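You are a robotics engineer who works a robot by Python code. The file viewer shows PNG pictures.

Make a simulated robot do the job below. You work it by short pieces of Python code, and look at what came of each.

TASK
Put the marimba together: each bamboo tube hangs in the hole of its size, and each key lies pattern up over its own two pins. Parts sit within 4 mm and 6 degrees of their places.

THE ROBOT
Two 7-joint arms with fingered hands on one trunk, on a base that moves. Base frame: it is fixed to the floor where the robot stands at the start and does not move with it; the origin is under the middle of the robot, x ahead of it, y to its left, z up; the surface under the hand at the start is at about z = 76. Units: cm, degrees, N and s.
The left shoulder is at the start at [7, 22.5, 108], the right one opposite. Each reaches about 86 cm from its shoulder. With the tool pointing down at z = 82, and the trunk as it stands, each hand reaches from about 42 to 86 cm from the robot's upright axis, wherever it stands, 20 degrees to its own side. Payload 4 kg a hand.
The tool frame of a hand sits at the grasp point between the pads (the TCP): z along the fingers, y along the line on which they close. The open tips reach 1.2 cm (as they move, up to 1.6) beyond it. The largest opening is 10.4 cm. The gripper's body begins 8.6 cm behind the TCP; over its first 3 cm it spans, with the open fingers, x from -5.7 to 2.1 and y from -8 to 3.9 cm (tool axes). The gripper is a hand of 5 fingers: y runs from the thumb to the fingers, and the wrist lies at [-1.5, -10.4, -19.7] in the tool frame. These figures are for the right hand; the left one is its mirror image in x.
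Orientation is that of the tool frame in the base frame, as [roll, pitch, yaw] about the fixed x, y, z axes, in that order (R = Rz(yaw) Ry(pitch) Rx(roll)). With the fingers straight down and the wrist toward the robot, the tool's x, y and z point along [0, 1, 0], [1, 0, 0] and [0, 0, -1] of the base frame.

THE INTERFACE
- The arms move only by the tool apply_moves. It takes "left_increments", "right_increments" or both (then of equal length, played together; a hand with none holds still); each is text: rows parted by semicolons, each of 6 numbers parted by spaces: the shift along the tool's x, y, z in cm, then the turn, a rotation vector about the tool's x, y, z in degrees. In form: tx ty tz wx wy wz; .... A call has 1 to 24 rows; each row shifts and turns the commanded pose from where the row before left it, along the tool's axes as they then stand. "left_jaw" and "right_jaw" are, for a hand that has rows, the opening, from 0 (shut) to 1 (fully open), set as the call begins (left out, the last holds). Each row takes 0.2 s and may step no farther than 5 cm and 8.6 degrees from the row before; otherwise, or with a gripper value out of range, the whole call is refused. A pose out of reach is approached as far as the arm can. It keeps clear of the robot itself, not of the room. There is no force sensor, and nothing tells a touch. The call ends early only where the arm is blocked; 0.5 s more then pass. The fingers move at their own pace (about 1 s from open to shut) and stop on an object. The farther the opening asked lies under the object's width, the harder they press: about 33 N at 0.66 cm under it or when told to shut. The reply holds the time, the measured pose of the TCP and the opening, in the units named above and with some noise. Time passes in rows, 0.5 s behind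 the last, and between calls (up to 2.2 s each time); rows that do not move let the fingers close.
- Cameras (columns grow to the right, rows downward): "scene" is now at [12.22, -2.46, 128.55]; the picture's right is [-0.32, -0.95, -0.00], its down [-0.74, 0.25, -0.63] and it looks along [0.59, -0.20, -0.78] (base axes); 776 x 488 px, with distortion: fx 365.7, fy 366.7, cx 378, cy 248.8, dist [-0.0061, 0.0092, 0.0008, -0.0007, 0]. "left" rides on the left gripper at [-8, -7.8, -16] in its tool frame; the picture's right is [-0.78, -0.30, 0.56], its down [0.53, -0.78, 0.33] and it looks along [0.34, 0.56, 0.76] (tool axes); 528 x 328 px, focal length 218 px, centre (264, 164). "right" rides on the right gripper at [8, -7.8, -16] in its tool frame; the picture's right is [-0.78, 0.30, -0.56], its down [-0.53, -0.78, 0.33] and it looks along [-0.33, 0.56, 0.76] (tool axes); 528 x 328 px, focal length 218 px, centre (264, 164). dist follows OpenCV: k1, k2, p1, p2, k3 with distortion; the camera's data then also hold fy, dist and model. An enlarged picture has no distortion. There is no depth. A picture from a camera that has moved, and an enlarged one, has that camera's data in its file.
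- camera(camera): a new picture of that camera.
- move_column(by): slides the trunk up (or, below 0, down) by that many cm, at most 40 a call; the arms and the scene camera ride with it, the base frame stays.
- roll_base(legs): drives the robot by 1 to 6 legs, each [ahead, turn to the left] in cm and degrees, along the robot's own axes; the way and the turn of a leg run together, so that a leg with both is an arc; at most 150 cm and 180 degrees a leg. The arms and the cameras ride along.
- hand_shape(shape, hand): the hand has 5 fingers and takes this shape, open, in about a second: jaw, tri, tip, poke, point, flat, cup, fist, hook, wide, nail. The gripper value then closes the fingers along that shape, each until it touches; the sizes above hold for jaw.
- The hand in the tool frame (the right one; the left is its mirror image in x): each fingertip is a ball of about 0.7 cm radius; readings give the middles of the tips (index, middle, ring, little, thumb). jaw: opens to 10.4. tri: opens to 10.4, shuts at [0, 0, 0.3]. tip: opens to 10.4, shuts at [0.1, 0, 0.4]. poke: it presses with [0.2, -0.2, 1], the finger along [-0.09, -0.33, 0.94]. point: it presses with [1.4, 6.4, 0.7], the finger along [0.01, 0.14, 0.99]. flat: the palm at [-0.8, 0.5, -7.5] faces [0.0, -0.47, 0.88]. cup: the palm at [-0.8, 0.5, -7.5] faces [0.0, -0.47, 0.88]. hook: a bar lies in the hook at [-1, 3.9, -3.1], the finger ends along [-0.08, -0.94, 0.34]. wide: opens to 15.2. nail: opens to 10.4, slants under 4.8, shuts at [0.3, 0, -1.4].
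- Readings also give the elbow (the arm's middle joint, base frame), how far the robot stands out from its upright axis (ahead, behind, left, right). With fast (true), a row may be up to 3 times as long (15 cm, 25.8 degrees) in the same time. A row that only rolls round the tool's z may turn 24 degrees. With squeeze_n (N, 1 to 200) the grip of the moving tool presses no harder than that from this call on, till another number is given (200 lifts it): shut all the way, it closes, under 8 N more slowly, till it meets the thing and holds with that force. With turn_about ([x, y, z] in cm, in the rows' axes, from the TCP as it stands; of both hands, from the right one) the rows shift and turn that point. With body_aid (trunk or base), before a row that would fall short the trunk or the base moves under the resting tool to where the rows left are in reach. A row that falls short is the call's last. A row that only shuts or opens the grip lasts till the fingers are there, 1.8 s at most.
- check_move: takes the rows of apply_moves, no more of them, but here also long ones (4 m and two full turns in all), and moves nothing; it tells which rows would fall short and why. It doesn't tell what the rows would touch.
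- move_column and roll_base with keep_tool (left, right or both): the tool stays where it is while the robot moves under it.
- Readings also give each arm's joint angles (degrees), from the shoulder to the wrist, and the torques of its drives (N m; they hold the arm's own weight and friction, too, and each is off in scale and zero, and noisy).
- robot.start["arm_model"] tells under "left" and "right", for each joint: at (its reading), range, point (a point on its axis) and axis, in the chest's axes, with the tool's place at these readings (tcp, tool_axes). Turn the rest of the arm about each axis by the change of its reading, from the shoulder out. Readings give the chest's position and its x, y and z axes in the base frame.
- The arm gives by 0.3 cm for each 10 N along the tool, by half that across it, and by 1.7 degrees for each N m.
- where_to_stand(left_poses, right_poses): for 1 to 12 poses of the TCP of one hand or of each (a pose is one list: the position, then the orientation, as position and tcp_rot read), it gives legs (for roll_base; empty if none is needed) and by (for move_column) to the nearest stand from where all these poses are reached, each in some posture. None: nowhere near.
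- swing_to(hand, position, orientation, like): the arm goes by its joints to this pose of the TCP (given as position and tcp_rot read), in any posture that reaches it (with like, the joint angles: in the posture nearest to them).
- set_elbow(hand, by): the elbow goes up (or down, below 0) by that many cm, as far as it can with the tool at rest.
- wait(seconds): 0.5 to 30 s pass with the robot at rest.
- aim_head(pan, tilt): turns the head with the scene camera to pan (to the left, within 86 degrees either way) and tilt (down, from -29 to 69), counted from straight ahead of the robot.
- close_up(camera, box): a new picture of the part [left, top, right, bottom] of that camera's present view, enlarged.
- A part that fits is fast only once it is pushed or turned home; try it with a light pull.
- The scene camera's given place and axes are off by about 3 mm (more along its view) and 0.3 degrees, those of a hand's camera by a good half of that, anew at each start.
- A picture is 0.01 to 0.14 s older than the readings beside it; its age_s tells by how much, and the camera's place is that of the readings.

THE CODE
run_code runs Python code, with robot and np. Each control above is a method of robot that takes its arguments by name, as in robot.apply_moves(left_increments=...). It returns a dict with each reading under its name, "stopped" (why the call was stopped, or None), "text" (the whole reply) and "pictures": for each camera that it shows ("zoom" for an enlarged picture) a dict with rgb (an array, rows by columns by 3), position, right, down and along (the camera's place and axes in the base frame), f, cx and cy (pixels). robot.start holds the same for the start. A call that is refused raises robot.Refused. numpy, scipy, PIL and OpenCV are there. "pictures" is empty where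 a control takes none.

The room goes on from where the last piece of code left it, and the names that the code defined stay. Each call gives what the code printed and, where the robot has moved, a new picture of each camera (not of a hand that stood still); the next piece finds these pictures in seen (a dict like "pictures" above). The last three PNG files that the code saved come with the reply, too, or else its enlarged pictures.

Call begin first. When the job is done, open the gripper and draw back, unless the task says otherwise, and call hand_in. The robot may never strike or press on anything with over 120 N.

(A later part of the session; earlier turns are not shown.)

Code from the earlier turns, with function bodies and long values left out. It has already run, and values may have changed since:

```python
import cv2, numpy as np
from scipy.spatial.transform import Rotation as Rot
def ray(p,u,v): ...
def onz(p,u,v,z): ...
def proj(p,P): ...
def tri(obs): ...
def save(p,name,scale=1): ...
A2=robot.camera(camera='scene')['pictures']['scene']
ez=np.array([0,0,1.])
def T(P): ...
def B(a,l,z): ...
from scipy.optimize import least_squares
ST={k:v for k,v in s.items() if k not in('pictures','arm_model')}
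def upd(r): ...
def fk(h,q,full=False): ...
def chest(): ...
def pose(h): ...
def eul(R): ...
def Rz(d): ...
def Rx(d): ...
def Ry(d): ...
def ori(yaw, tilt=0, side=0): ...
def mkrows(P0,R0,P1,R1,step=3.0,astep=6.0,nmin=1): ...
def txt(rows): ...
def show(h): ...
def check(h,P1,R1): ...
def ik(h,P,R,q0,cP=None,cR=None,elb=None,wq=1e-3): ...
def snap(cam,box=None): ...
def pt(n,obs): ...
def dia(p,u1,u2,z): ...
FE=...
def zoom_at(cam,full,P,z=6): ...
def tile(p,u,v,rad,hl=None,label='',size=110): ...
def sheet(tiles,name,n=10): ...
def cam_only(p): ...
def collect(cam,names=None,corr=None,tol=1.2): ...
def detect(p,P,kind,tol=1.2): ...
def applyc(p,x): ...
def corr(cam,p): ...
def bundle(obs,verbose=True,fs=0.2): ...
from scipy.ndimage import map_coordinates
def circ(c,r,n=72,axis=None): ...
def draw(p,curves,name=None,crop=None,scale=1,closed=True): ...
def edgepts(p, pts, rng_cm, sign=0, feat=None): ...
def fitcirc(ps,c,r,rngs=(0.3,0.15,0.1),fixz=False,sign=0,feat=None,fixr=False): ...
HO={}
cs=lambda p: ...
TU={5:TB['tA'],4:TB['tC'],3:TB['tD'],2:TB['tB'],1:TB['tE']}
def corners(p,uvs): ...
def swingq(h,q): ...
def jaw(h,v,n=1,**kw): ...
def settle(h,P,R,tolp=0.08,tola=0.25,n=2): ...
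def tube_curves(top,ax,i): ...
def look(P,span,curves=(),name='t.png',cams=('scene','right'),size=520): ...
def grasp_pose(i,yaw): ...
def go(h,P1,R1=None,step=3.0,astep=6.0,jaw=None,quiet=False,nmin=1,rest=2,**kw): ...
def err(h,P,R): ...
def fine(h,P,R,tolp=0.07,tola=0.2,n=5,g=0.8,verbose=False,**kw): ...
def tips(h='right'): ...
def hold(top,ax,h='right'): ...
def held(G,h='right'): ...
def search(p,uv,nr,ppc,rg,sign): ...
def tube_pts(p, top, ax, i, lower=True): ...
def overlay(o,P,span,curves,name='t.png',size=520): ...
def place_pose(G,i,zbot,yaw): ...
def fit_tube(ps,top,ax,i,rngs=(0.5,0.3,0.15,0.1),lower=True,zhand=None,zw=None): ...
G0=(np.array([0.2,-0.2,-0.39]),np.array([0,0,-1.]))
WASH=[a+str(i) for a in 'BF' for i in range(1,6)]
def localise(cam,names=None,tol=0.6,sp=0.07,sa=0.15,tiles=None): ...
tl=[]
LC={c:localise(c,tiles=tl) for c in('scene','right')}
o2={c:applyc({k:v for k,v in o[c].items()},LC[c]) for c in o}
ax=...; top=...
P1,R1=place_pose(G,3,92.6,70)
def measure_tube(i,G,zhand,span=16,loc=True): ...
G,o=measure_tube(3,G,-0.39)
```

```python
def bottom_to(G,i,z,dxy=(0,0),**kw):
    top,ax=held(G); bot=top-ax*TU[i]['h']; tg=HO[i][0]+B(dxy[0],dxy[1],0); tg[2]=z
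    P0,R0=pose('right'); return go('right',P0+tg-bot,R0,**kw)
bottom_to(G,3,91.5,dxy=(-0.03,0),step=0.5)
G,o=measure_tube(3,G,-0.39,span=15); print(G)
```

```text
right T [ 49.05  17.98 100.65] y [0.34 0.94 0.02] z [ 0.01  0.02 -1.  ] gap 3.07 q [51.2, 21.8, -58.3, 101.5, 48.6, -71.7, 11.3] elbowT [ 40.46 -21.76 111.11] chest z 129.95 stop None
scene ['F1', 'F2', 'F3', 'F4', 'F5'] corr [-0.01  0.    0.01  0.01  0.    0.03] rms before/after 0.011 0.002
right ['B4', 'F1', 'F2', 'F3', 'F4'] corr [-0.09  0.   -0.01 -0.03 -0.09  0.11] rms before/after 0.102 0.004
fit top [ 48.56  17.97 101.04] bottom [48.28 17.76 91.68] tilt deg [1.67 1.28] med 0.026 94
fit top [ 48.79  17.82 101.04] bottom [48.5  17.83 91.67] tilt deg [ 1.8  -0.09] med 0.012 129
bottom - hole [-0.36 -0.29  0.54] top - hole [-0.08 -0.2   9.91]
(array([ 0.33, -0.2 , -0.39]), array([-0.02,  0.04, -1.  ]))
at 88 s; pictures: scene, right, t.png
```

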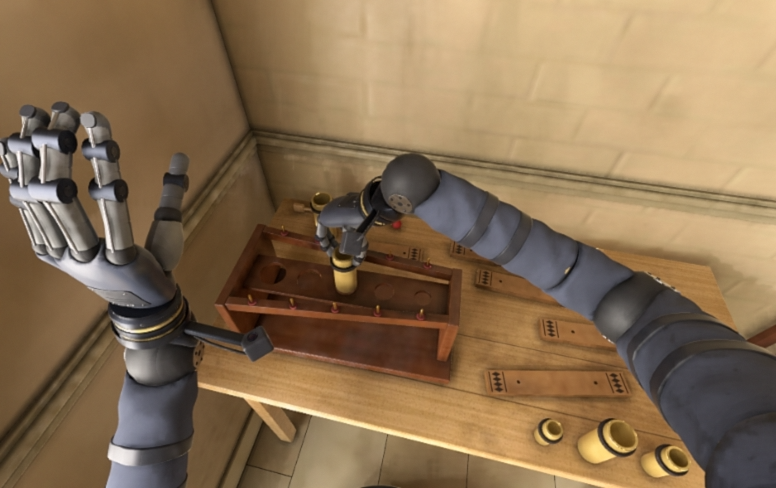

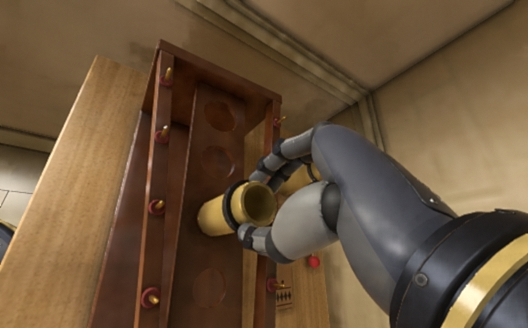

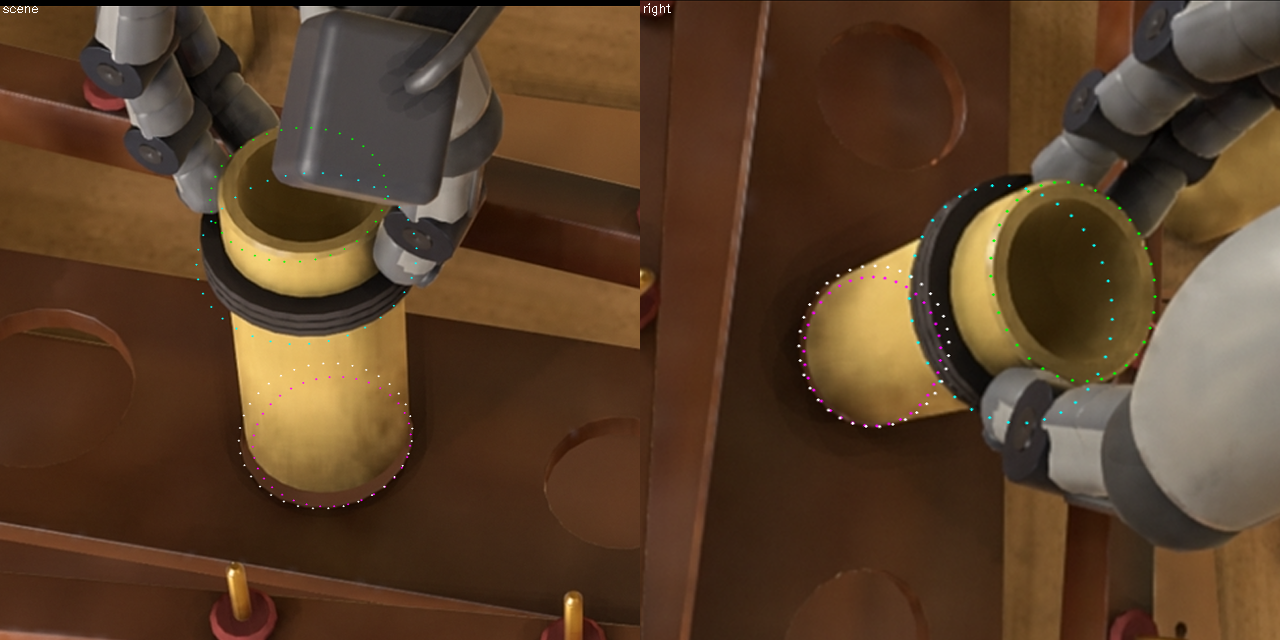

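```python
def measure_tube(i,G,zhand,span=16):
    top,ax=held(G); mid=top-ax*(TU[i]['h']/2+0.5)
    o=look(mid,span,[]); res={}
    t_,a_=fit_tube([o['right']],top,ax,i,zhand=zhand); G=hold(t_,a_); print('in hand',G)
    for c in o: o[c]=applyc(o[c],localise(c))
    res['right']=fit_tube([o['right']],t_,a_,i,zhand=zhand,rngs=(0.25,0.15,0.1))
    res['scene']=fit_tube([o['scene']],*res['right'],i,zhand=zhand,rngs=(0.3,0.2,0.15,0.1))
    tiles=[]
    for c,p in o.items():
        d=(mid-p['position'])@p['along']; im=draw(p,tube_curves(*res[c],i)+[circ(*HO[i],36)],scale=2); u,v=proj(p,mid); tiles.append(tile({'rgb':im},u*2,v*2,span*p['f']/d,size=640,label=c))
        print(c,'bottom - hole',T(res[c][0]-res[c][1]*TU[i]['h']-HO[i][0]),'top - hole',T(res[c][0]-HO[i][0]))
    sheet(tiles,'t.png',2)
    return G,res
def nudge(d,h='right',**kw):
    P0,R0=pose(h); return go(h,P0+B(*d),R0,**kw)
nudge((0.14,0.16,-0.15))
G=(np.array([0.19,-0.19,-0.39]),np.array([0,0.015,-1.]))
G,res=measure_tube(3,G,-0.39,span=15)
```

```text
right T [ 49.28  18.07 100.37] y [0.34 0.94 0.02] z [ 0.01  0.01 -1.  ] gap 3.07 q [51.2, 21.5, -58.4, 100.7, 48.6, -71.3, 11.0] elbowT [ 40.72 -21.66 111.5 ] chest z 129.95 stop None
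fit top [ 49.    17.91 100.76] bottom [48.5  17.81 91.4 ] tilt deg [3.07 0.61] med 0.022 127
in hand (array([ 0.21, -0.24, -0.39]), array([-0.05,  0.04, -1.  ]))
scene ['F1', 'F2', 'F3', 'F4', 'F5'] corr [-0.01  0.    0.02  0.    0.    0.03] rms before/after 0.010 0.003
right ['B4', 'F1', 'F2', 'F3', 'F4'] corr [-0.01 -0.07  0.02  0.09  0.01  0.05] rms before/after 0.087 0.002
fit top [ 48.99  18.01 100.76] bottom [48.49 17.92 91.4 ] tilt deg [3.05 0.54] med 0.023 128
fit top [ 48.99  17.99 100.76] bottom [48.34 17.89 91.41] tilt deg [3.98 0.58] med 0.021 112
scene bottom - hole [-0.42 -0.2   0.28] top - hole [ 0.23 -0.1   9.63]
right bottom - hole [-0.27 -0.17  0.27] top - hole [ 0.23 -0.08  9.63]
at 88 s; pictures: scene, t.png
```

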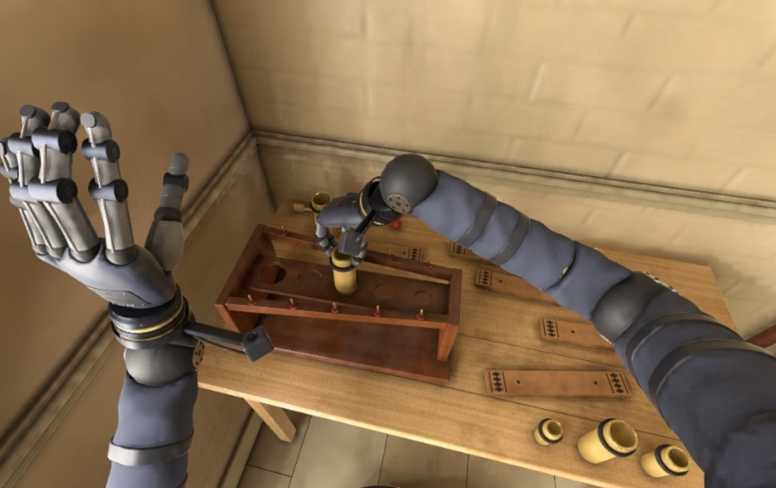

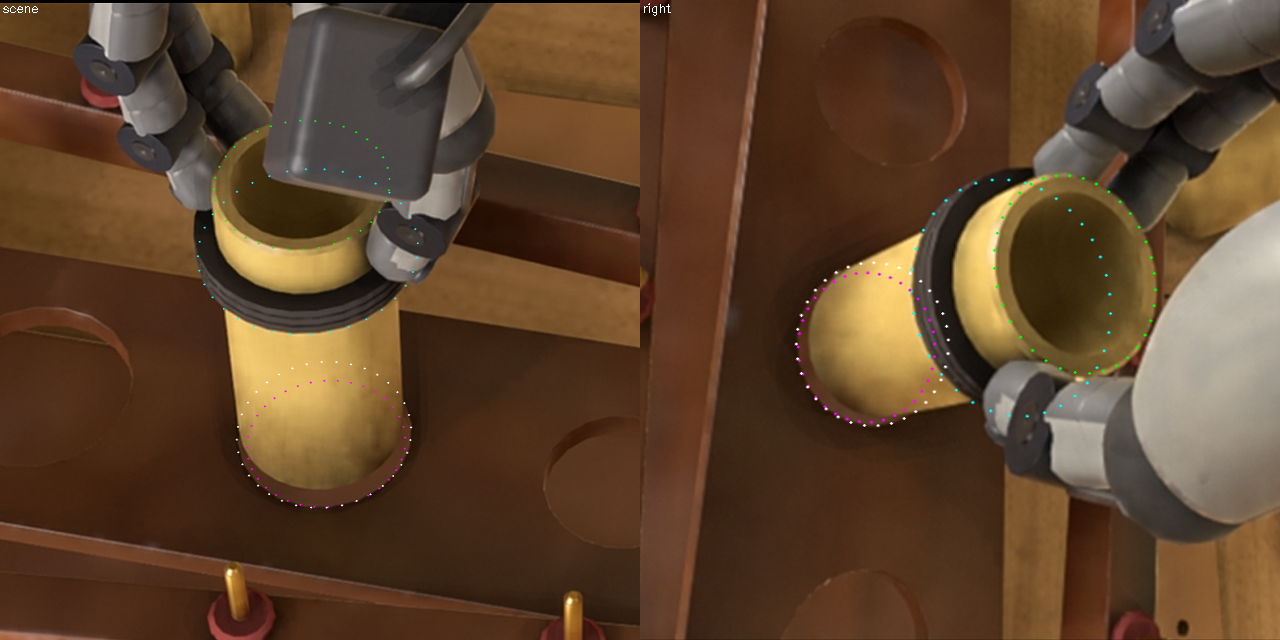

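```python
def search(p,uv,nr,ppc,rg,sign):
    if '_b' not in p: p['_b']=cv2.GaussianBlur(p['rgb'].astype(np.float32),(0,0),1.0)
    im=p['_b']; s_=np.arange(-rg*ppc,rg*ppc+.01,0.25)
    S=uv[:,None,:]+s_[None,:,None]*nr[:,None,:]-0.5
    ch=[map_coordinates(im[...,k],[S[...,1],S[...,0]],order=1,mode='nearest') for k in (0,1,2)]
    val=ch[0]+ch[1] if sign!=-1 else 6*(ch[1]-0.62*ch[0])
    g=np.gradient(val,axis=1)*4; g=np.abs(g) if sign==0 else sign*g
    j=g.argmax(1); w=g.max(1); H,W=im.shape[:2]
    ok=(j>0)&(j<len(s_)-1)&(uv[:,0]>3)&(uv[:,0]<W-3)&(uv[:,1]>3)&(uv[:,1]<H-3)&(w>4)
    return uv+s_[j][:,None]*nr,ok
G=(np.array([0.19,-0.19,-0.39]),np.array([0,0.015,-1.]))
G,res=measure_tube(3,G,-0.39,span=15)
```

```text
fit top [ 48.99  17.9  100.76] bottom [48.73 18.13 91.39] tilt deg [ 1.61 -1.39] med 0.015 123
in hand (array([ 0.21, -0.25, -0.39]), array([-0.03,  0.  , -1.  ]))
scene ['B2', 'F1', 'F2', 'F3', 'F4', 'F5'] corr [-0.03 -0.06  0.04 -0.06  0.02  0.03] rms before/after 0.079 0.076
right ['B4', 'F1', 'F2', 'F3', 'F4'] corr [-0.01 -0.07  0.02  0.09  0.01  0.05] rms before/after 0.086 0.003
fit top [ 48.98  18.   100.76] bottom [48.72 18.24 91.4 ] tilt deg [ 1.62 -1.46] med 0.015 124
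fit top [ 49.    17.99 100.76] bottom [48.84 18.23 91.39] tilt deg [ 0.98 -1.44] med 0.017 118
scene bottom - hole [0.09 0.14 0.26] top - hole [ 0.25 -0.1   9.63]
right bottom - hole [-0.04  0.15  0.27] top - hole [ 0.23 -0.09  9.63]
at 88 s; pictures: t.png
```

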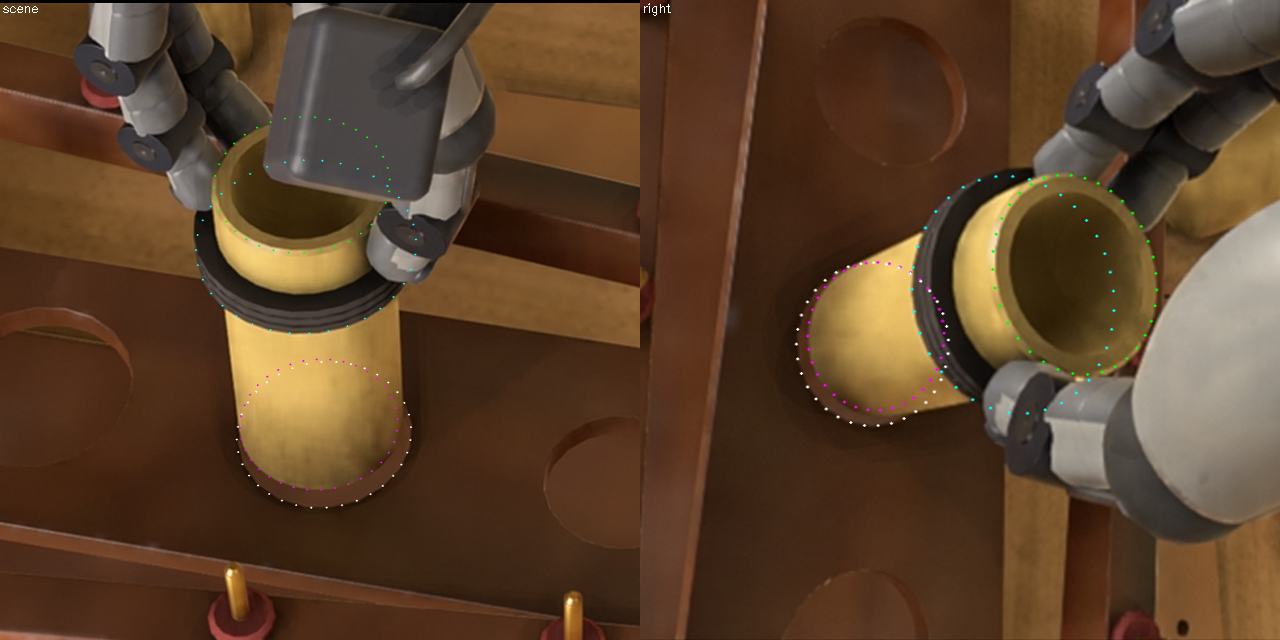

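```python
nudge((-0.03,-0.08,-1.5),step=0.4)
print(ST['right_finger_gap'],ST['right_fingertips'])
top,ax=held(G); o=look(top-[0,0,5],15,tube_curves(top,ax,3)+[circ(*HO[3],36)],size=600)
```

```text
right T [49.34 18.1  98.91] y [0.34 0.94 0.02] z [ 0.01  0.02 -1.  ] gap 3.13 q [49.9, 21.6, -58.9, 99.7, 47.7, -69.6, 10.2] elbowT [ 40.36 -21.82 110.65] chest z 129.95 stop None
3.13 [[0.9, 2.23, 0.44], [-0.9, 2.25, 0.5], [-2.49, -0.46, -6.62], [-3.72, -0.51, -7.14], [0.0, -2.61, 0.34]]
at 90 s; pictures: scene, right, t.png
```

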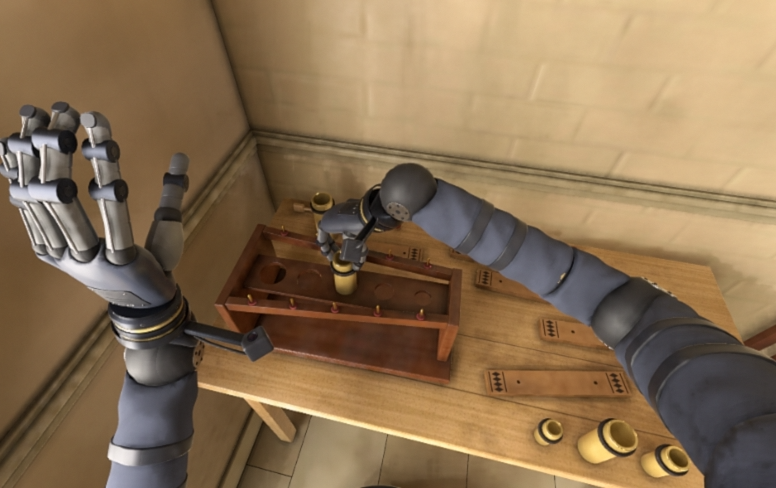

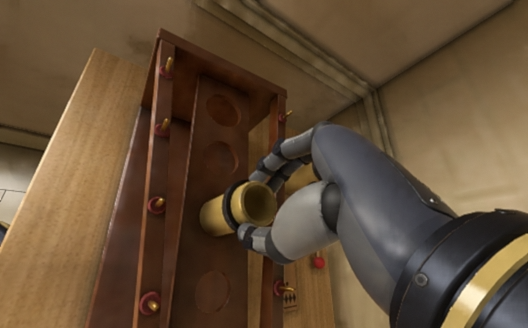

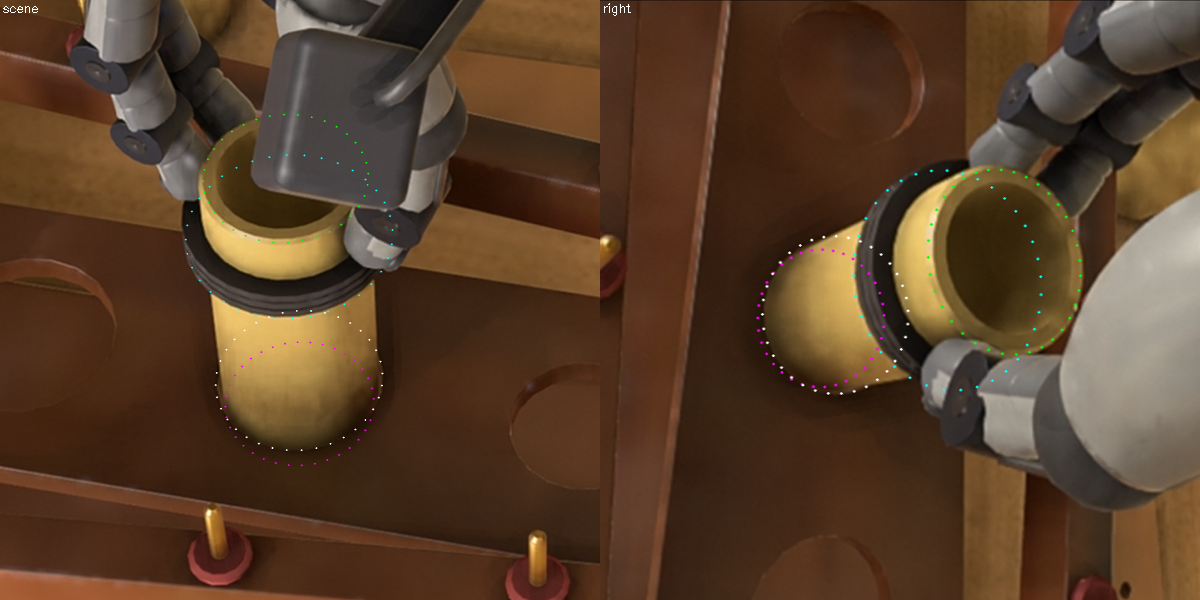

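```python
def seat_tube(i,G):
    for z in (95.0,93.5):
        top,ax=held(G); tg=HO[i][0].copy(); tg[2]=z; P0,R0=pose('right')
        if top[2]>z:
            r=go('right',P0+tg-top,R0,step=0.8)
            if r['stopped']: return False
    top,ax=held(G); print('top - hole',T(top-HO[i][0]),ST['right_finger_gap'],ST['right_fingertips'])
    return True
def release_tube(i):
    jaw('right',(2*TU[i]['ro']+1.3)/10.4,3); print(ST['right_finger_gap'])
    nudge((0,0,3),step=1); nudge((0,0,6),step=2)
    top=HO[i][0]+[0,0,2.2]; o=look(top,14,tube_curves(top,ez,i)[:2],size=600)
    for c in o: fit_tube([o[c]],top,ez,i,lower=False,rngs=(0.3,0.15,0.1))
if seat_tube(3,G): release_tube(3)
```

```text
right T [48.92 18.25 94.72] y [0.34 0.94 0.02] z [ 0.01  0.02 -1.  ] gap 3.15 q [46.1, 21.3, -60.7, 97.1, 44.5, -64.8, 9.0] elbowT [ 38.76 -22.22 108.99] chest z 129.95 stop None
right T [49.08 18.16 92.92] y [0.34 0.94 0.02] z [ 0.01  0.02 -1.  ] gap 3.15 q [44.9, 21.2, -61.2, 95.4, 43.9, -62.7, 7.9] elbowT [ 38.3 -22.2 108.3] chest z 129.95 stop None
top - hole [ 0.04 -0.1   2.18] 3.15 [[0.9, 2.23, 0.44], [-1.03, 2.25, 0.45], [-2.49, -0.46, -6.62], [-3.72, -0.51, -7.14], [-0.06, -2.56, 0.37]]
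5.16
right T [49.12 18.05 96.2 ] y [0.34 0.94 0.02] z [ 0.01  0.02 -1.  ] gap 5.16 q [47.9, 21.8, -60.8, 98.1, 46.0, -66.0, 9.8] elbowT [ 39.68 -22.1  109.79] chest z 129.86 stop None
right T [ 49.08  18.06 102.02] y [0.34 0.94 0.02] z [ 0.01  0.02 -1.  ] gap 5.16 q [52.9, 21.4, -57.9, 101.8, 49.8, -73.2, 12.1] elbowT [ 40.85 -21.46 111.93] chest z 129.86 stop None
fit top [48.78 18.11 93.17] bottom [48.   18.33 83.84] tilt deg [ 4.83 -1.37] med 0.012 65
fit top [48.73 17.99 93.39] bottom [49.08 17.61 84.03] tilt deg [-2.13  2.35] med 0.015 64
at 97 s; pictures: scene, right, t.png
```

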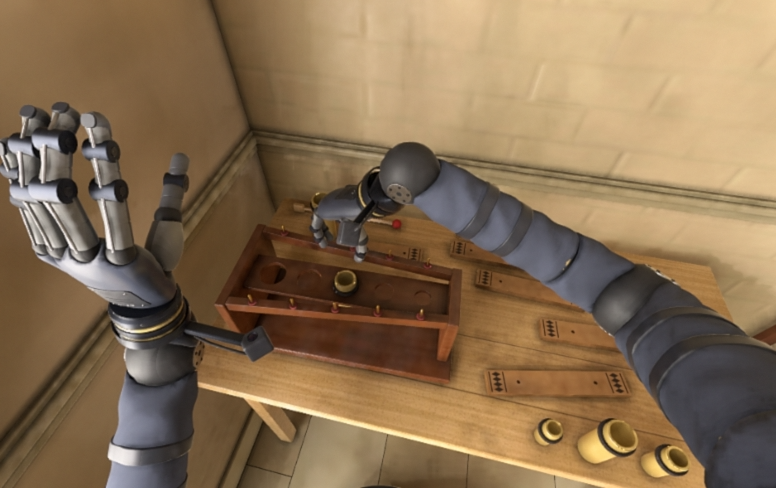

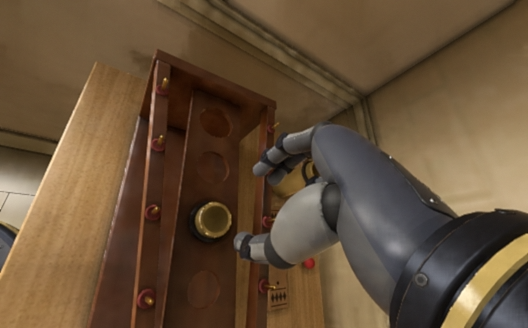

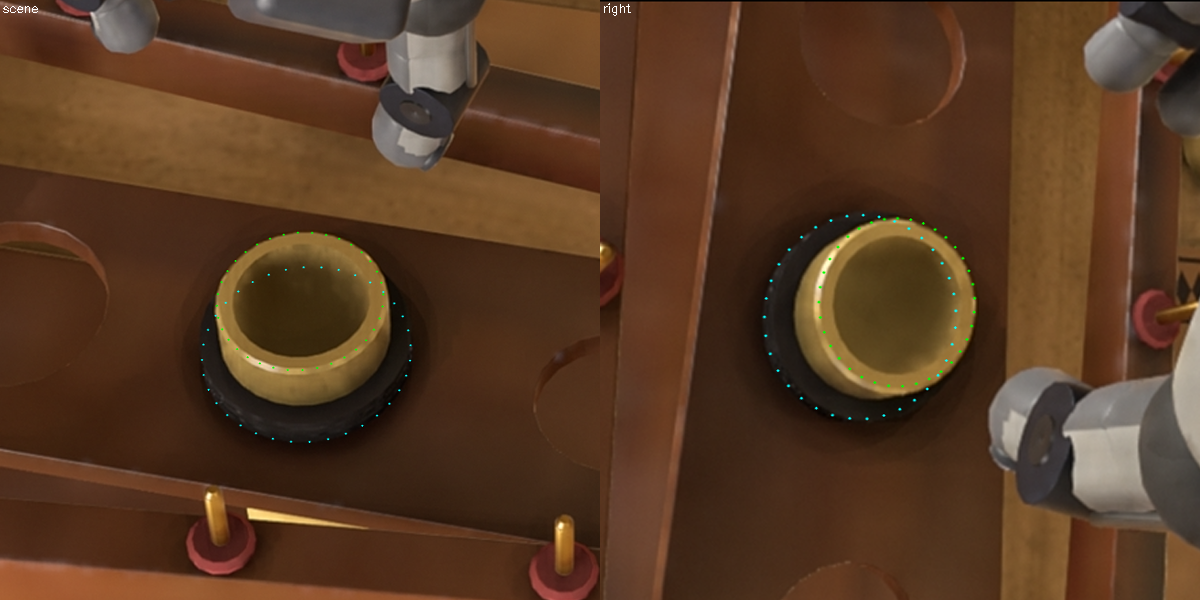

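```python
for n,uv,z in (('dining corner',(635,205),75),('red chair top',(650,40),95),('red chair back low',(560,225),50),('near red chair',(755,335),60),('vase',(478,38),75)):
    print(n,T(onz(cs(A2),*uv,z)))
P,R=grasp_pose(2,60)
for dz in (20,0):
    q,e,pts=ik('right',P+[0,0,dz],R,ST['right_joint angles']); print(q,e,T(pts[3]))
go('right',B(47,-8,106),ori(65),jaw=(2*TU[2]['ro']+2.2)/10.4)
print(check('right',P+[0,0,12],R))
```

```text
dining corner [  4.24 -97.2   75.  ]
red chair top [  21.13 -155.65   95.  ]
red chair back low [  18.62 -113.06   50.  ]
near red chair [-27.67 -89.21  60.  ]
vase [  95.74 -195.41   75.  ]
[ -23.42   29.17   66.8   136.57   90.66 -114.    -38.18] 0.0006226996545831439 [  9.07 -39.27 103.94]
[ 24.59 102.7  -92.4  119.36  39.74   9.58  11.46] 0.0005313958485594616 [ 21.34 -51.01 134.68]
right T [ 46.89  -7.77 106.05] y [ 0.42  0.91 -0.  ] z [ 0.   -0.01 -1.  ] gap 6.58 q [36.0, 69.7, -37.9, 130.3, 74.6, -63.6, 4.2] elbowT [ 31.14 -45.82 120.91] chest z 129.93 stop None
every row is in reach
right fingertips at the last pose, as now bent (base frame): [[25.3, -36.6, 98.6], [26.5, -37.9, 98.6], [24.1, -42.3, 104.5], [24.7, -43.2, 105.2], [19.8, -42.7, 98.7]]
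at 99 s; pictures: scene, right
```

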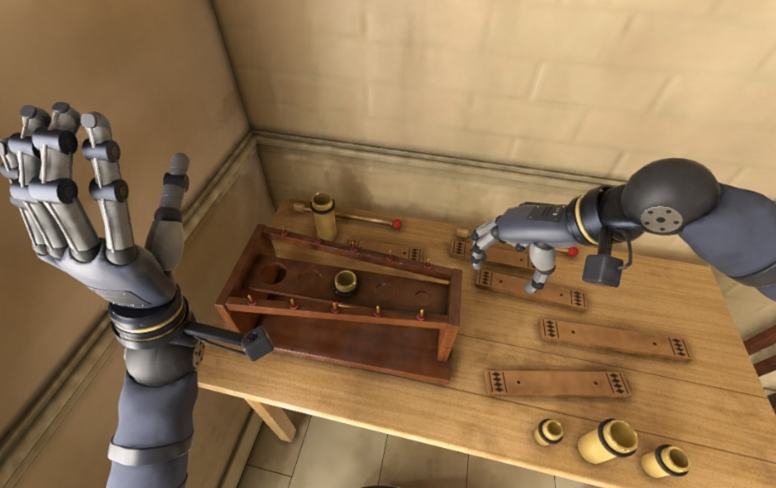

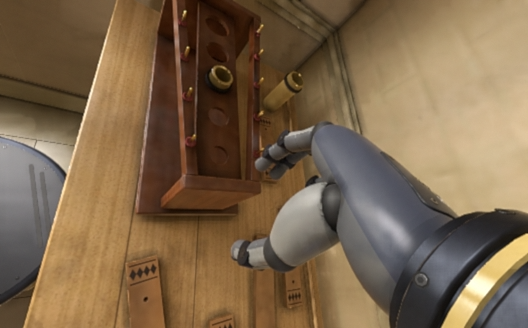

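```python
def finep(h,P,R,tol=0.09,n=4,g=0.75):
    P0,R0=pose(h)
    if np.degrees(np.linalg.norm(Rot.from_matrix(R0.T@R).as_rotvec()))>0.7: go(h,P,R,quiet=True)
    for k in range(n):
        P0,R0=pose(h)
        if np.linalg.norm(P0-P)<tol: break
        r=go(h,P0+g*(P-P0),R0,quiet=True)
        if r['stopped']: break
    print('finep',k,err(h,P,R))
P,R=grasp_pose(2,75)
go('right',P+[0,0,12],R); go('right',P+[0,0,3],R,step=2); finep('right',P+[0,0,3],R)
o=look(TU[2]['top']-[0,0,2],16,tube_curves(TU[2]['top'],ez,2))
```

```text
right T [ 34.05 -31.07  98.99] y [ 0.27  0.96 -0.  ] z [-0.01  0.   -1.  ] gap 6.59 q [48.0, 120.5, -91.2, 128.5, 136.4, -32.2, -89.3] elbowT [ 11.96 -50.94 139.6 ] chest z 129.79 stop None
right T [ 34.2  -31.14  89.71] y [0.26 0.97 0.  ] z [ 0.  0. -1.] gap 6.59 q [53.1, 107.1, -108.1, 119.1, 139.6, -22.3, -100.8] elbowT [ 16.99 -51.93 134.17] chest z 129.88 stop None
finep 3 (array([-0.05, -0.01, -0.06]), array([ 0.14, -0.24,  0.1 ]))
at 106 s; pictures: scene, right, t.png
```

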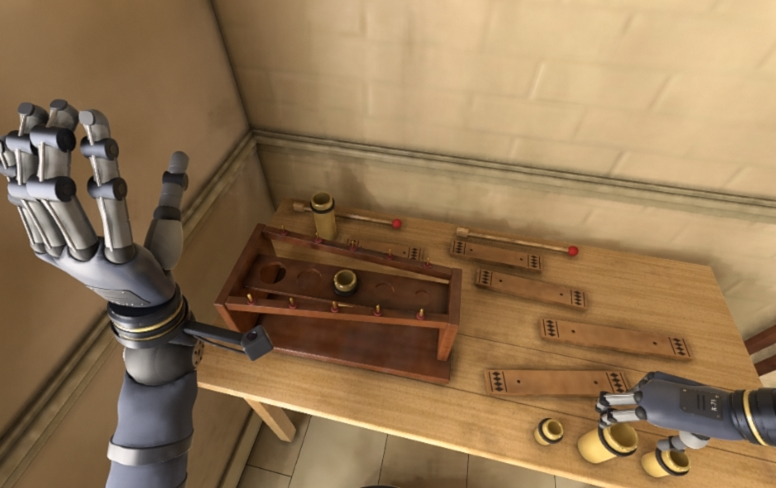

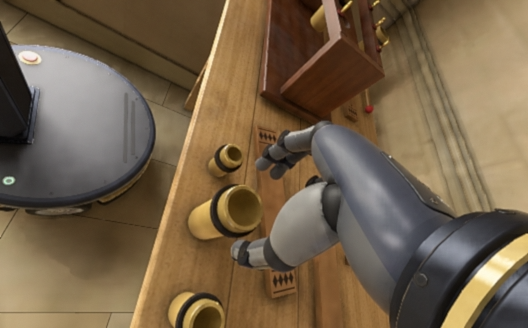

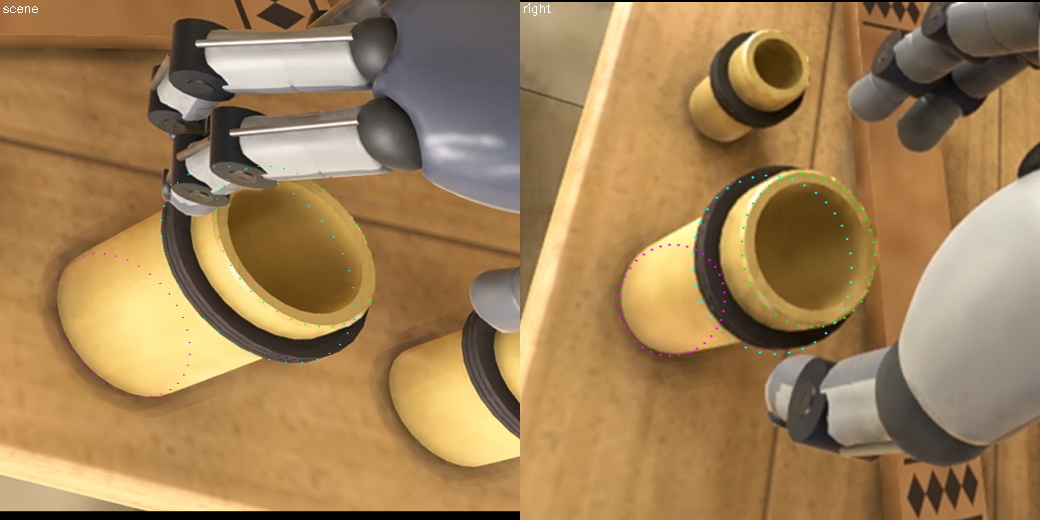

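```python
def refine_tube(i,o):
    top=TU[i]['top']; P0,R0=pose('right')
    fit_tube(list(o.values()),top,ez,i,rngs=(0.3,0.2,0.1))
    t_,a_=fit_tube([o['right']],top,ez,i,zhand=(top-P0)@R0[:,2],rngs=(0.3,0.2,0.1))
    print('shift',T(t_-top))
    if np.linalg.norm(t_-top)<0.5: TU[i]['top']=np.r_[t_[:2],top[2]]
def pick_tube(i,yaw):
    P,R=grasp_pose(i,yaw)
    go('right',P,R,step=0.8,quiet=True); finep('right',P,R)
    jaw('right',0,1,squeeze_n=10); jaw('right',0,3); print(ST['right_finger_gap'],ST['right_fingertips'])
    G=hold(TU[i]['top'],ez); zh=G[0][2]; print(G)
    nudge((0,0,3),step=0.8)
    top,ax=held(G); o=look(top-[0,0,TU[i]['h']/2],16,[]); t_,a_=fit_tube([o['right']],top,ax,i,zhand=zh); G=hold(t_,a_); print(G,ST['right_finger_gap'])
    overlay(o,top-[0,0,TU[i]['h']/2],16,tube_curves(t_,a_,i))
    return G,zh
refine_tube(2,o)
G,zh=pick_tube(2,75)
```

```text
fit top [ 34.09 -30.9   87.52] bottom [ 34.13 -30.92  76.16] tilt deg [-0.24  0.07] med 0.018 279
fit top [ 34.15 -30.87  87.37] bottom [ 34.16 -30.83  76.  ] tilt deg [-0.04 -0.19] med 0.015 144
shift [0.01 0.11 0.  ]
finep 1 (array([ 0.05, -0.02,  0.05]), array([-0.22, -0.05,  0.3 ]))
3.68 [[0.89, 2.46, 0.39], [-0.9, 2.57, 0.42], [-2.43, -0.55, -6.48], [-3.69, -0.58, -7.02], [0.02, -2.75, 0.34]]
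(array([ 0.05,  0.08, -0.37]), array([-0., -0., -1.]))
right T [ 34.05 -31.    90.14] y [ 0.25  0.97 -0.  ] z [ 0. -0. -1.] gap 3.7 q [52.3, 107.6, -106.7, 120.0, 137.6, -22.4, -98.3] elbowT [ 16.88 -51.66 134.35] chest z 129.88 stop None
fit top [ 34.16 -31.1   90.51] bottom [ 34.02 -30.99  79.14] tilt deg [ 0.73 -0.55] med 0.02 136
(array([-0.14, -0.07, -0.37]), array([-0.02, -0.01, -1.  ])) 3.7
at 112 s; pictures: scene, right, t.png
```

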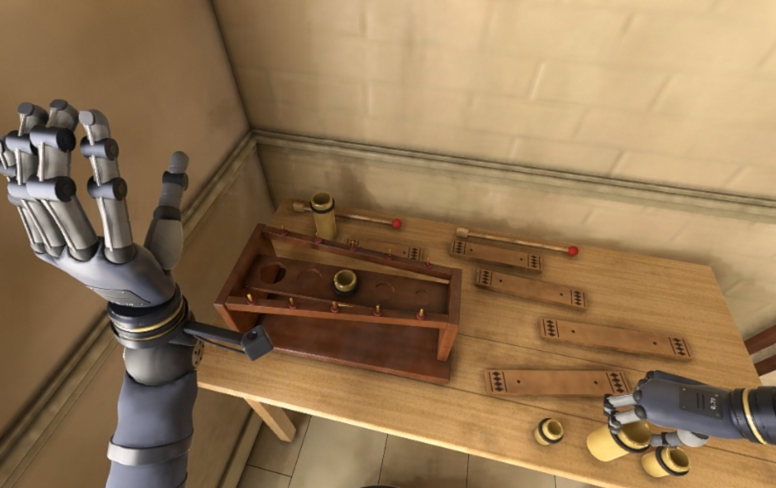

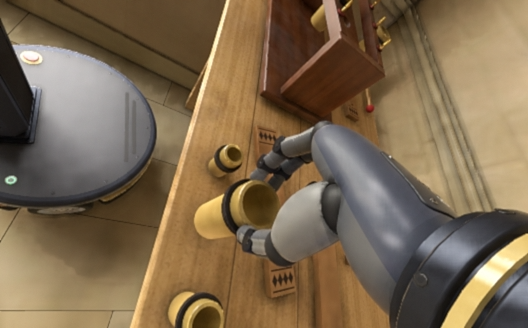

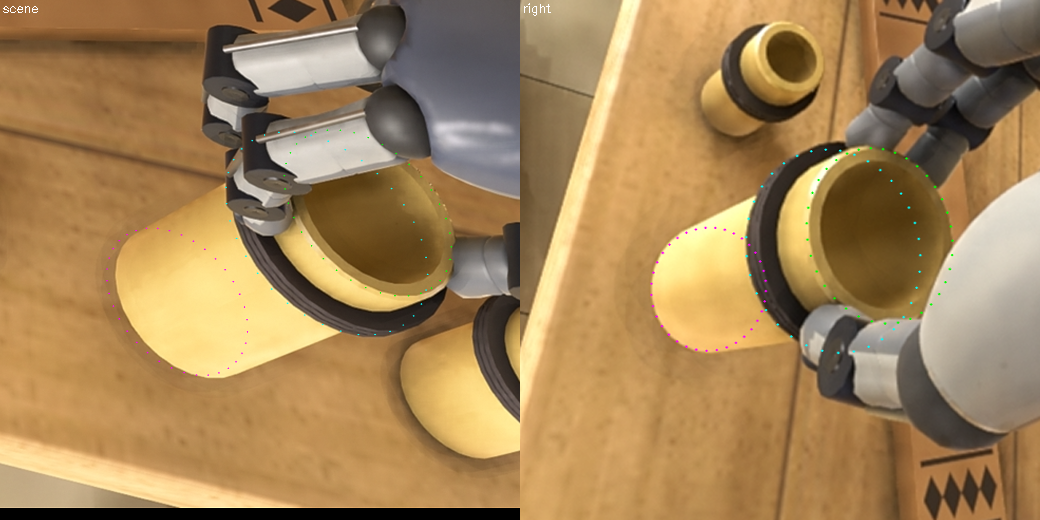

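```python
def carry_tube(i,G,yaw,via=True):
    P1,R1=place_pose(G,i,99,yaw)
    if via:
        Pn,Rn=pose('right'); go('right',[Pn[0],Pn[1],max(Pn[2],91+TU[i]['h'])],Rn,step=2)
        go('right',B(47,-15,P1[2]),R1,step=2)
    go('right',P1,R1,step=2.5)
    P1,R1=place_pose(G,i,92.0,yaw); go('right',P1,R1,step=1)
carry_tube(2,G,70)
G,res=measure_tube(2,G,zh,span=17)
```

```text
right T [ 34.02 -30.9  102.42] y [ 0.25  0.97 -0.  ] z [-0. -0. -1.] gap 3.7 q [49.1, 124.9, -86.1, 131.0, 136.4, -37.1, -85.7] elbowT [  9.91 -50.04 141.44] chest z 129.87 stop None
right T [ 46.95 -15.29 109.89] y [ 0.34  0.94 -0.01] z [ 0.01 -0.01 -1.  ] gap 3.49 q [22.7, 88.8, -22.7, 128.1, 98.3, -55.2, -16.7] elbowT [ 25.99 -49.72 129.16] chest z 130.06 stop None
right T [ 48.59  25.62 109.59] y [ 0.35  0.94 -0.02] z [ 0.02 -0.02 -1.  ] gap 3.47 q [63.4, 6.5, -56.5, 90.6, 49.3, -82.5, 14.7] elbowT [ 42.76 -12.01 116.33] chest z 130.02 stop None
right T [ 48.41  25.61 103.32] y [ 0.34  0.94 -0.01] z [ 0.01 -0.01 -1.  ] gap 3.47 q [57.1, 8.0, -59.3, 89.9, 45.4, -75.9, 12.9] elbowT [ 40.88 -13.34 113.07] chest z 130.02 stop None
fit top [ 48.51  25.44 103.69] bottom [48.92 25.28 92.33] tilt deg [-2.07  0.82] med 0.016 122
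in hand (array([-0.17, -0.13, -0.37]), array([ 0.02, -0.01, -1.  ]))
scene ['F1', 'F2', 'F3', 'F4', 'F5'] corr [-0.01  0.    0.02 -0.    0.01  0.01] rms before/after 0.008 0.005
right ['B3', 'F1', 'F2', 'F3'] corr [-0.05  0.02  0.06 -0.02 -0.04  0.03] rms before/after 0.038 0.003
fit top [ 48.45  25.42 103.69] bottom [48.87 25.27 92.33] tilt deg [-2.12  0.77] med 0.017 124
fit top [ 48.47  25.39 103.69] bottom [49.06 25.27 92.34] tilt deg [-2.94  0.6 ] med 0.022 123
scene bottom - hole [ 0.58 -0.21  1.21] top - hole [-0.01 -0.09 12.56]
right bottom - hole [ 0.4  -0.22  1.2 ] top - hole [-0.03 -0.06 12.56]
at 123 s; pictures: scene, right, t.png
```

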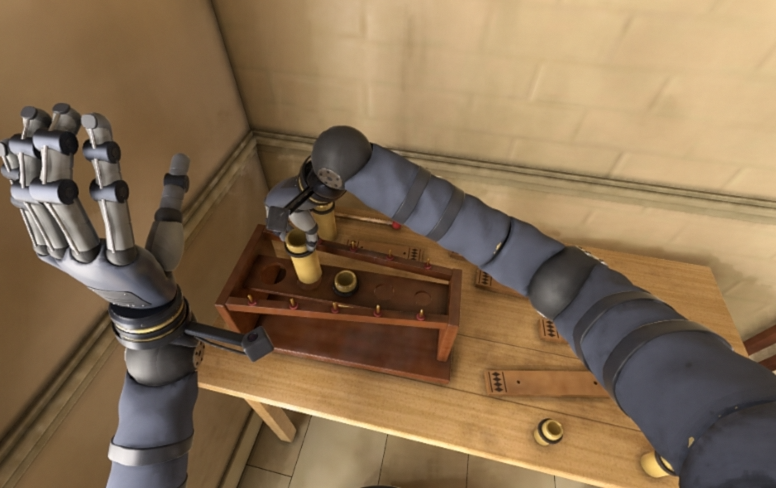

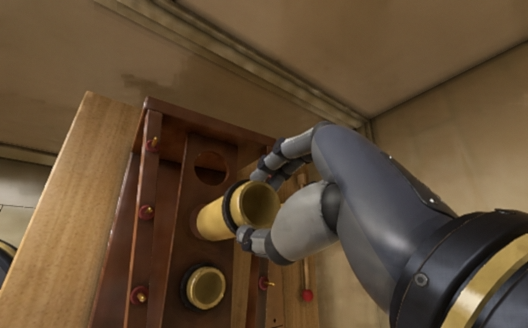

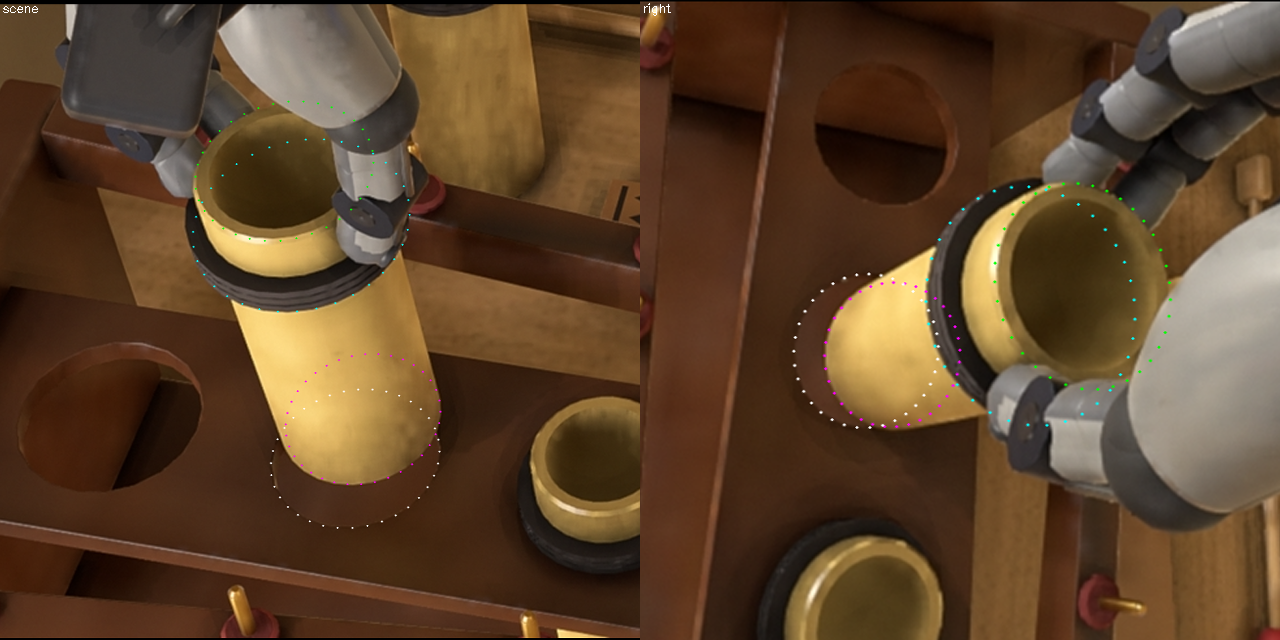

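```python
def off_tube(i,res):
    b=np.mean([res[c][0]-res[c][1]*TU[i]['h'] for c in res],0); return T(b-HO[i][0])
def center_tube(i,G,zh,res,n=4,zgap=0.45,tol=0.11):
    for k in range(n):
        d=off_tube(i,res); print('offset',d)
        if np.linalg.norm(d[:2])<tol and d[2]<zgap+0.25: break
        g=1.0 if np.linalg.norm(d[:2])>0.3 else 0.75
        nudge((-g*d[0],-g*d[1],min(0,zgap-d[2])*0.8),step=0.5,quiet=True)
        G,res=measure_tube(i,G,zh,span=17)
    print('final offset',off_tube(i,res))
    return G,res
G,res=center_tube(2,G,zh,res)
```

```text
offset [ 0.49 -0.21  1.21]
fit top [ 48.16  25.54 103.08] bottom [48.47 25.39 91.71] tilt deg [-1.53  0.74] med 0.015 130
in hand (array([-0.17, -0.44, -0.37]), array([ 0.01, -0.01, -1.  ]))
scene ['F1', 'F2', 'F3', 'F4', 'F5'] corr [-0.01  0.    0.02  0.01  0.01  0.02] rms before/after 0.011 0.004
right ['B3', 'F1', 'F2', 'F3'] corr [-0.06 -0.09  0.1   0.1   0.01  0.09] rms before/after 0.135 0.005
fit top [ 48.09  25.67 103.07] bottom [48.41 25.56 91.71] tilt deg [-1.58  0.55] med 0.018 129
fit top [ 48.08  25.66 103.07] bottom [48.52 25.63 91.71] tilt deg [-2.22  0.11] med 0.023 127
scene bottom - hole [0.04 0.15 0.58] top - hole [-0.4   0.17 11.94]
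right bottom - hole [-0.07  0.08  0.58] top - hole [-0.38  0.19 11.94]
offset [-0.01  0.11  0.58]
fit top [ 48.24  25.66 102.9 ] bottom [48.56 25.56 91.54] tilt deg [-1.61  0.5 ] med 0.015 113
in hand (array([-0.21, -0.1 , -0.37]), array([ 0.01, -0.01, -1.  ]))
scene ['F1', 'F2', 'F3', 'F4', 'F5'] corr [-0.01  0.    0.03  0.    0.01  0.01] rms before/after 0.008 0.005
right ['F1', 'F2', 'F3'] corr [-0.1  -0.01 -0.   -0.02 -0.09  0.12] rms before/after 0.113 0.005
fit top [ 48.09  25.64 102.9 ] bottom [48.4  25.55 91.54] tilt deg [-1.55  0.46] med 0.016 113
fit top [ 48.09  25.61 102.9 ] bottom [48.53 25.62 91.54] tilt deg [-2.24 -0.05] med 0.016 119
scene bottom - hole [0.05 0.14 0.41] top - hole [-0.39  0.13 11.77]
right bottom - hole [-0.08  0.06  0.41] top - hole [-0.39  0.15 11.77]
offset [-0.01  0.1   0.41]
final offset [-0.01  0.1   0.41]
at 125 s; pictures: scene, right, t.png
```

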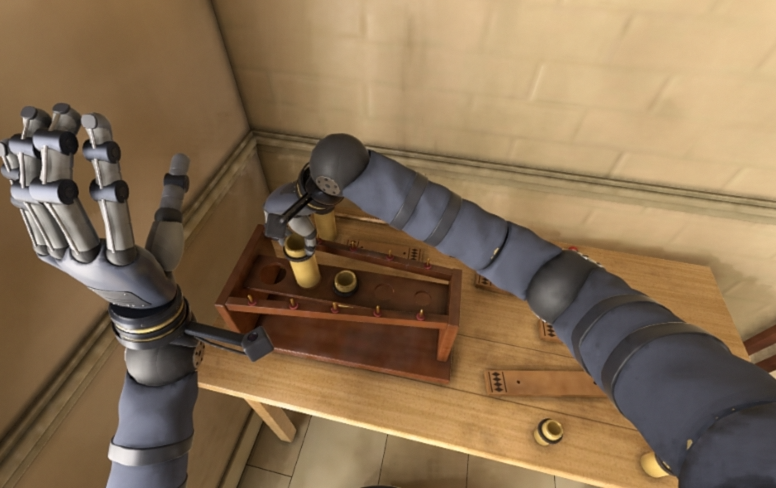

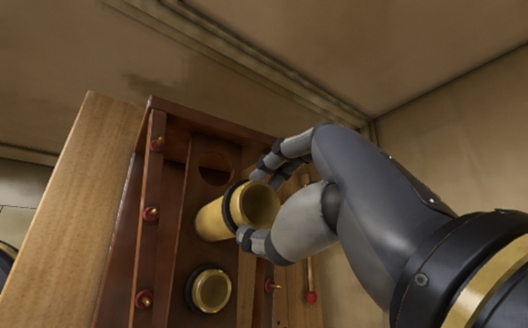

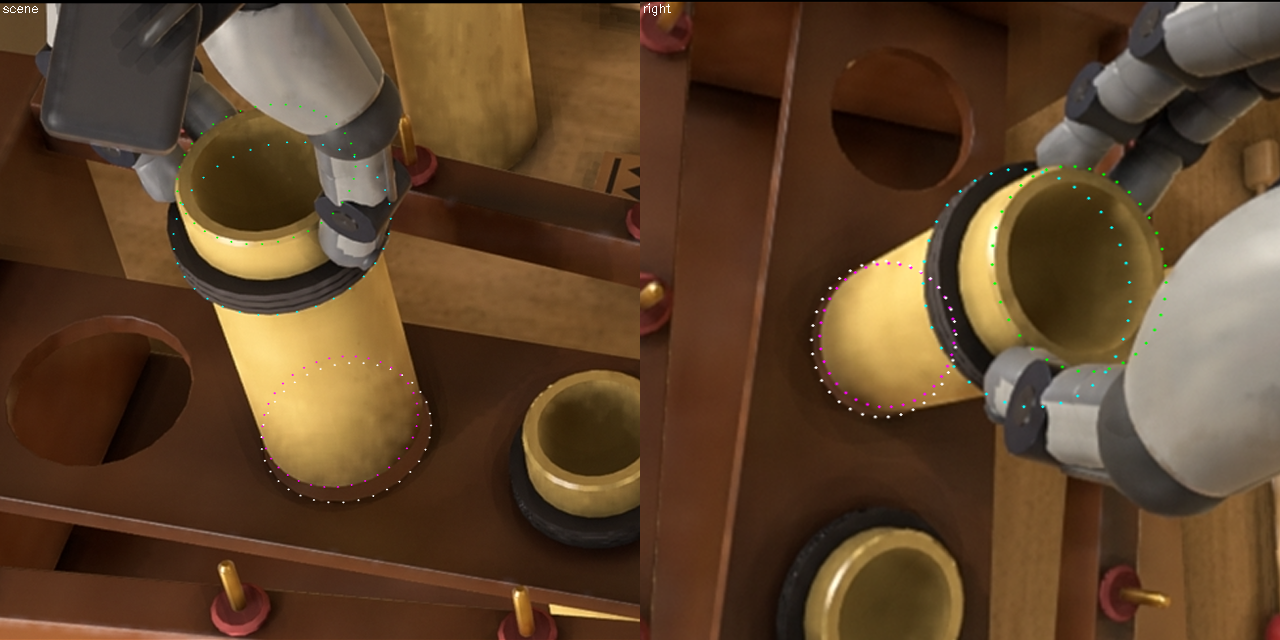

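```python
def enter_tube(i,G,res):
    d=off_tube(i,res); ax=T(np.mean([res[c][1] for c in res],0))
    nudge((-0.7*d[0]-ax[0]*1.2,-0.7*d[1]-ax[1]*1.2,-d[2]-1.2),step=0.4)
    print(ST['right_finger_gap'],ST['right_fingertips'])
    top,ax=held(G); o=look(top-[0,0,TU[i]['h']/2],16,tube_curves(top,ax,i)+[circ(*HO[i],36)],size=600)
enter_tube(2,G,res)
```

```text
right T [ 48.09  25.73 100.9 ] y [ 0.34  0.94 -0.01] z [ 0.01 -0.01 -1.  ] gap 3.61 q [54.8, 8.0, -60.6, 89.0, 43.6, -73.3, 12.6] elbowT [ 40.84 -13.79 111.72] chest z 130.02 stop None
3.61 [[0.71, 2.43, 0.35], [-0.94, 2.51, 0.41], [-2.44, -0.59, -6.5], [-3.69, -0.58, -7.02], [0.09, -2.8, 0.29]]
at 127 s; pictures: scene, right, t.png
```

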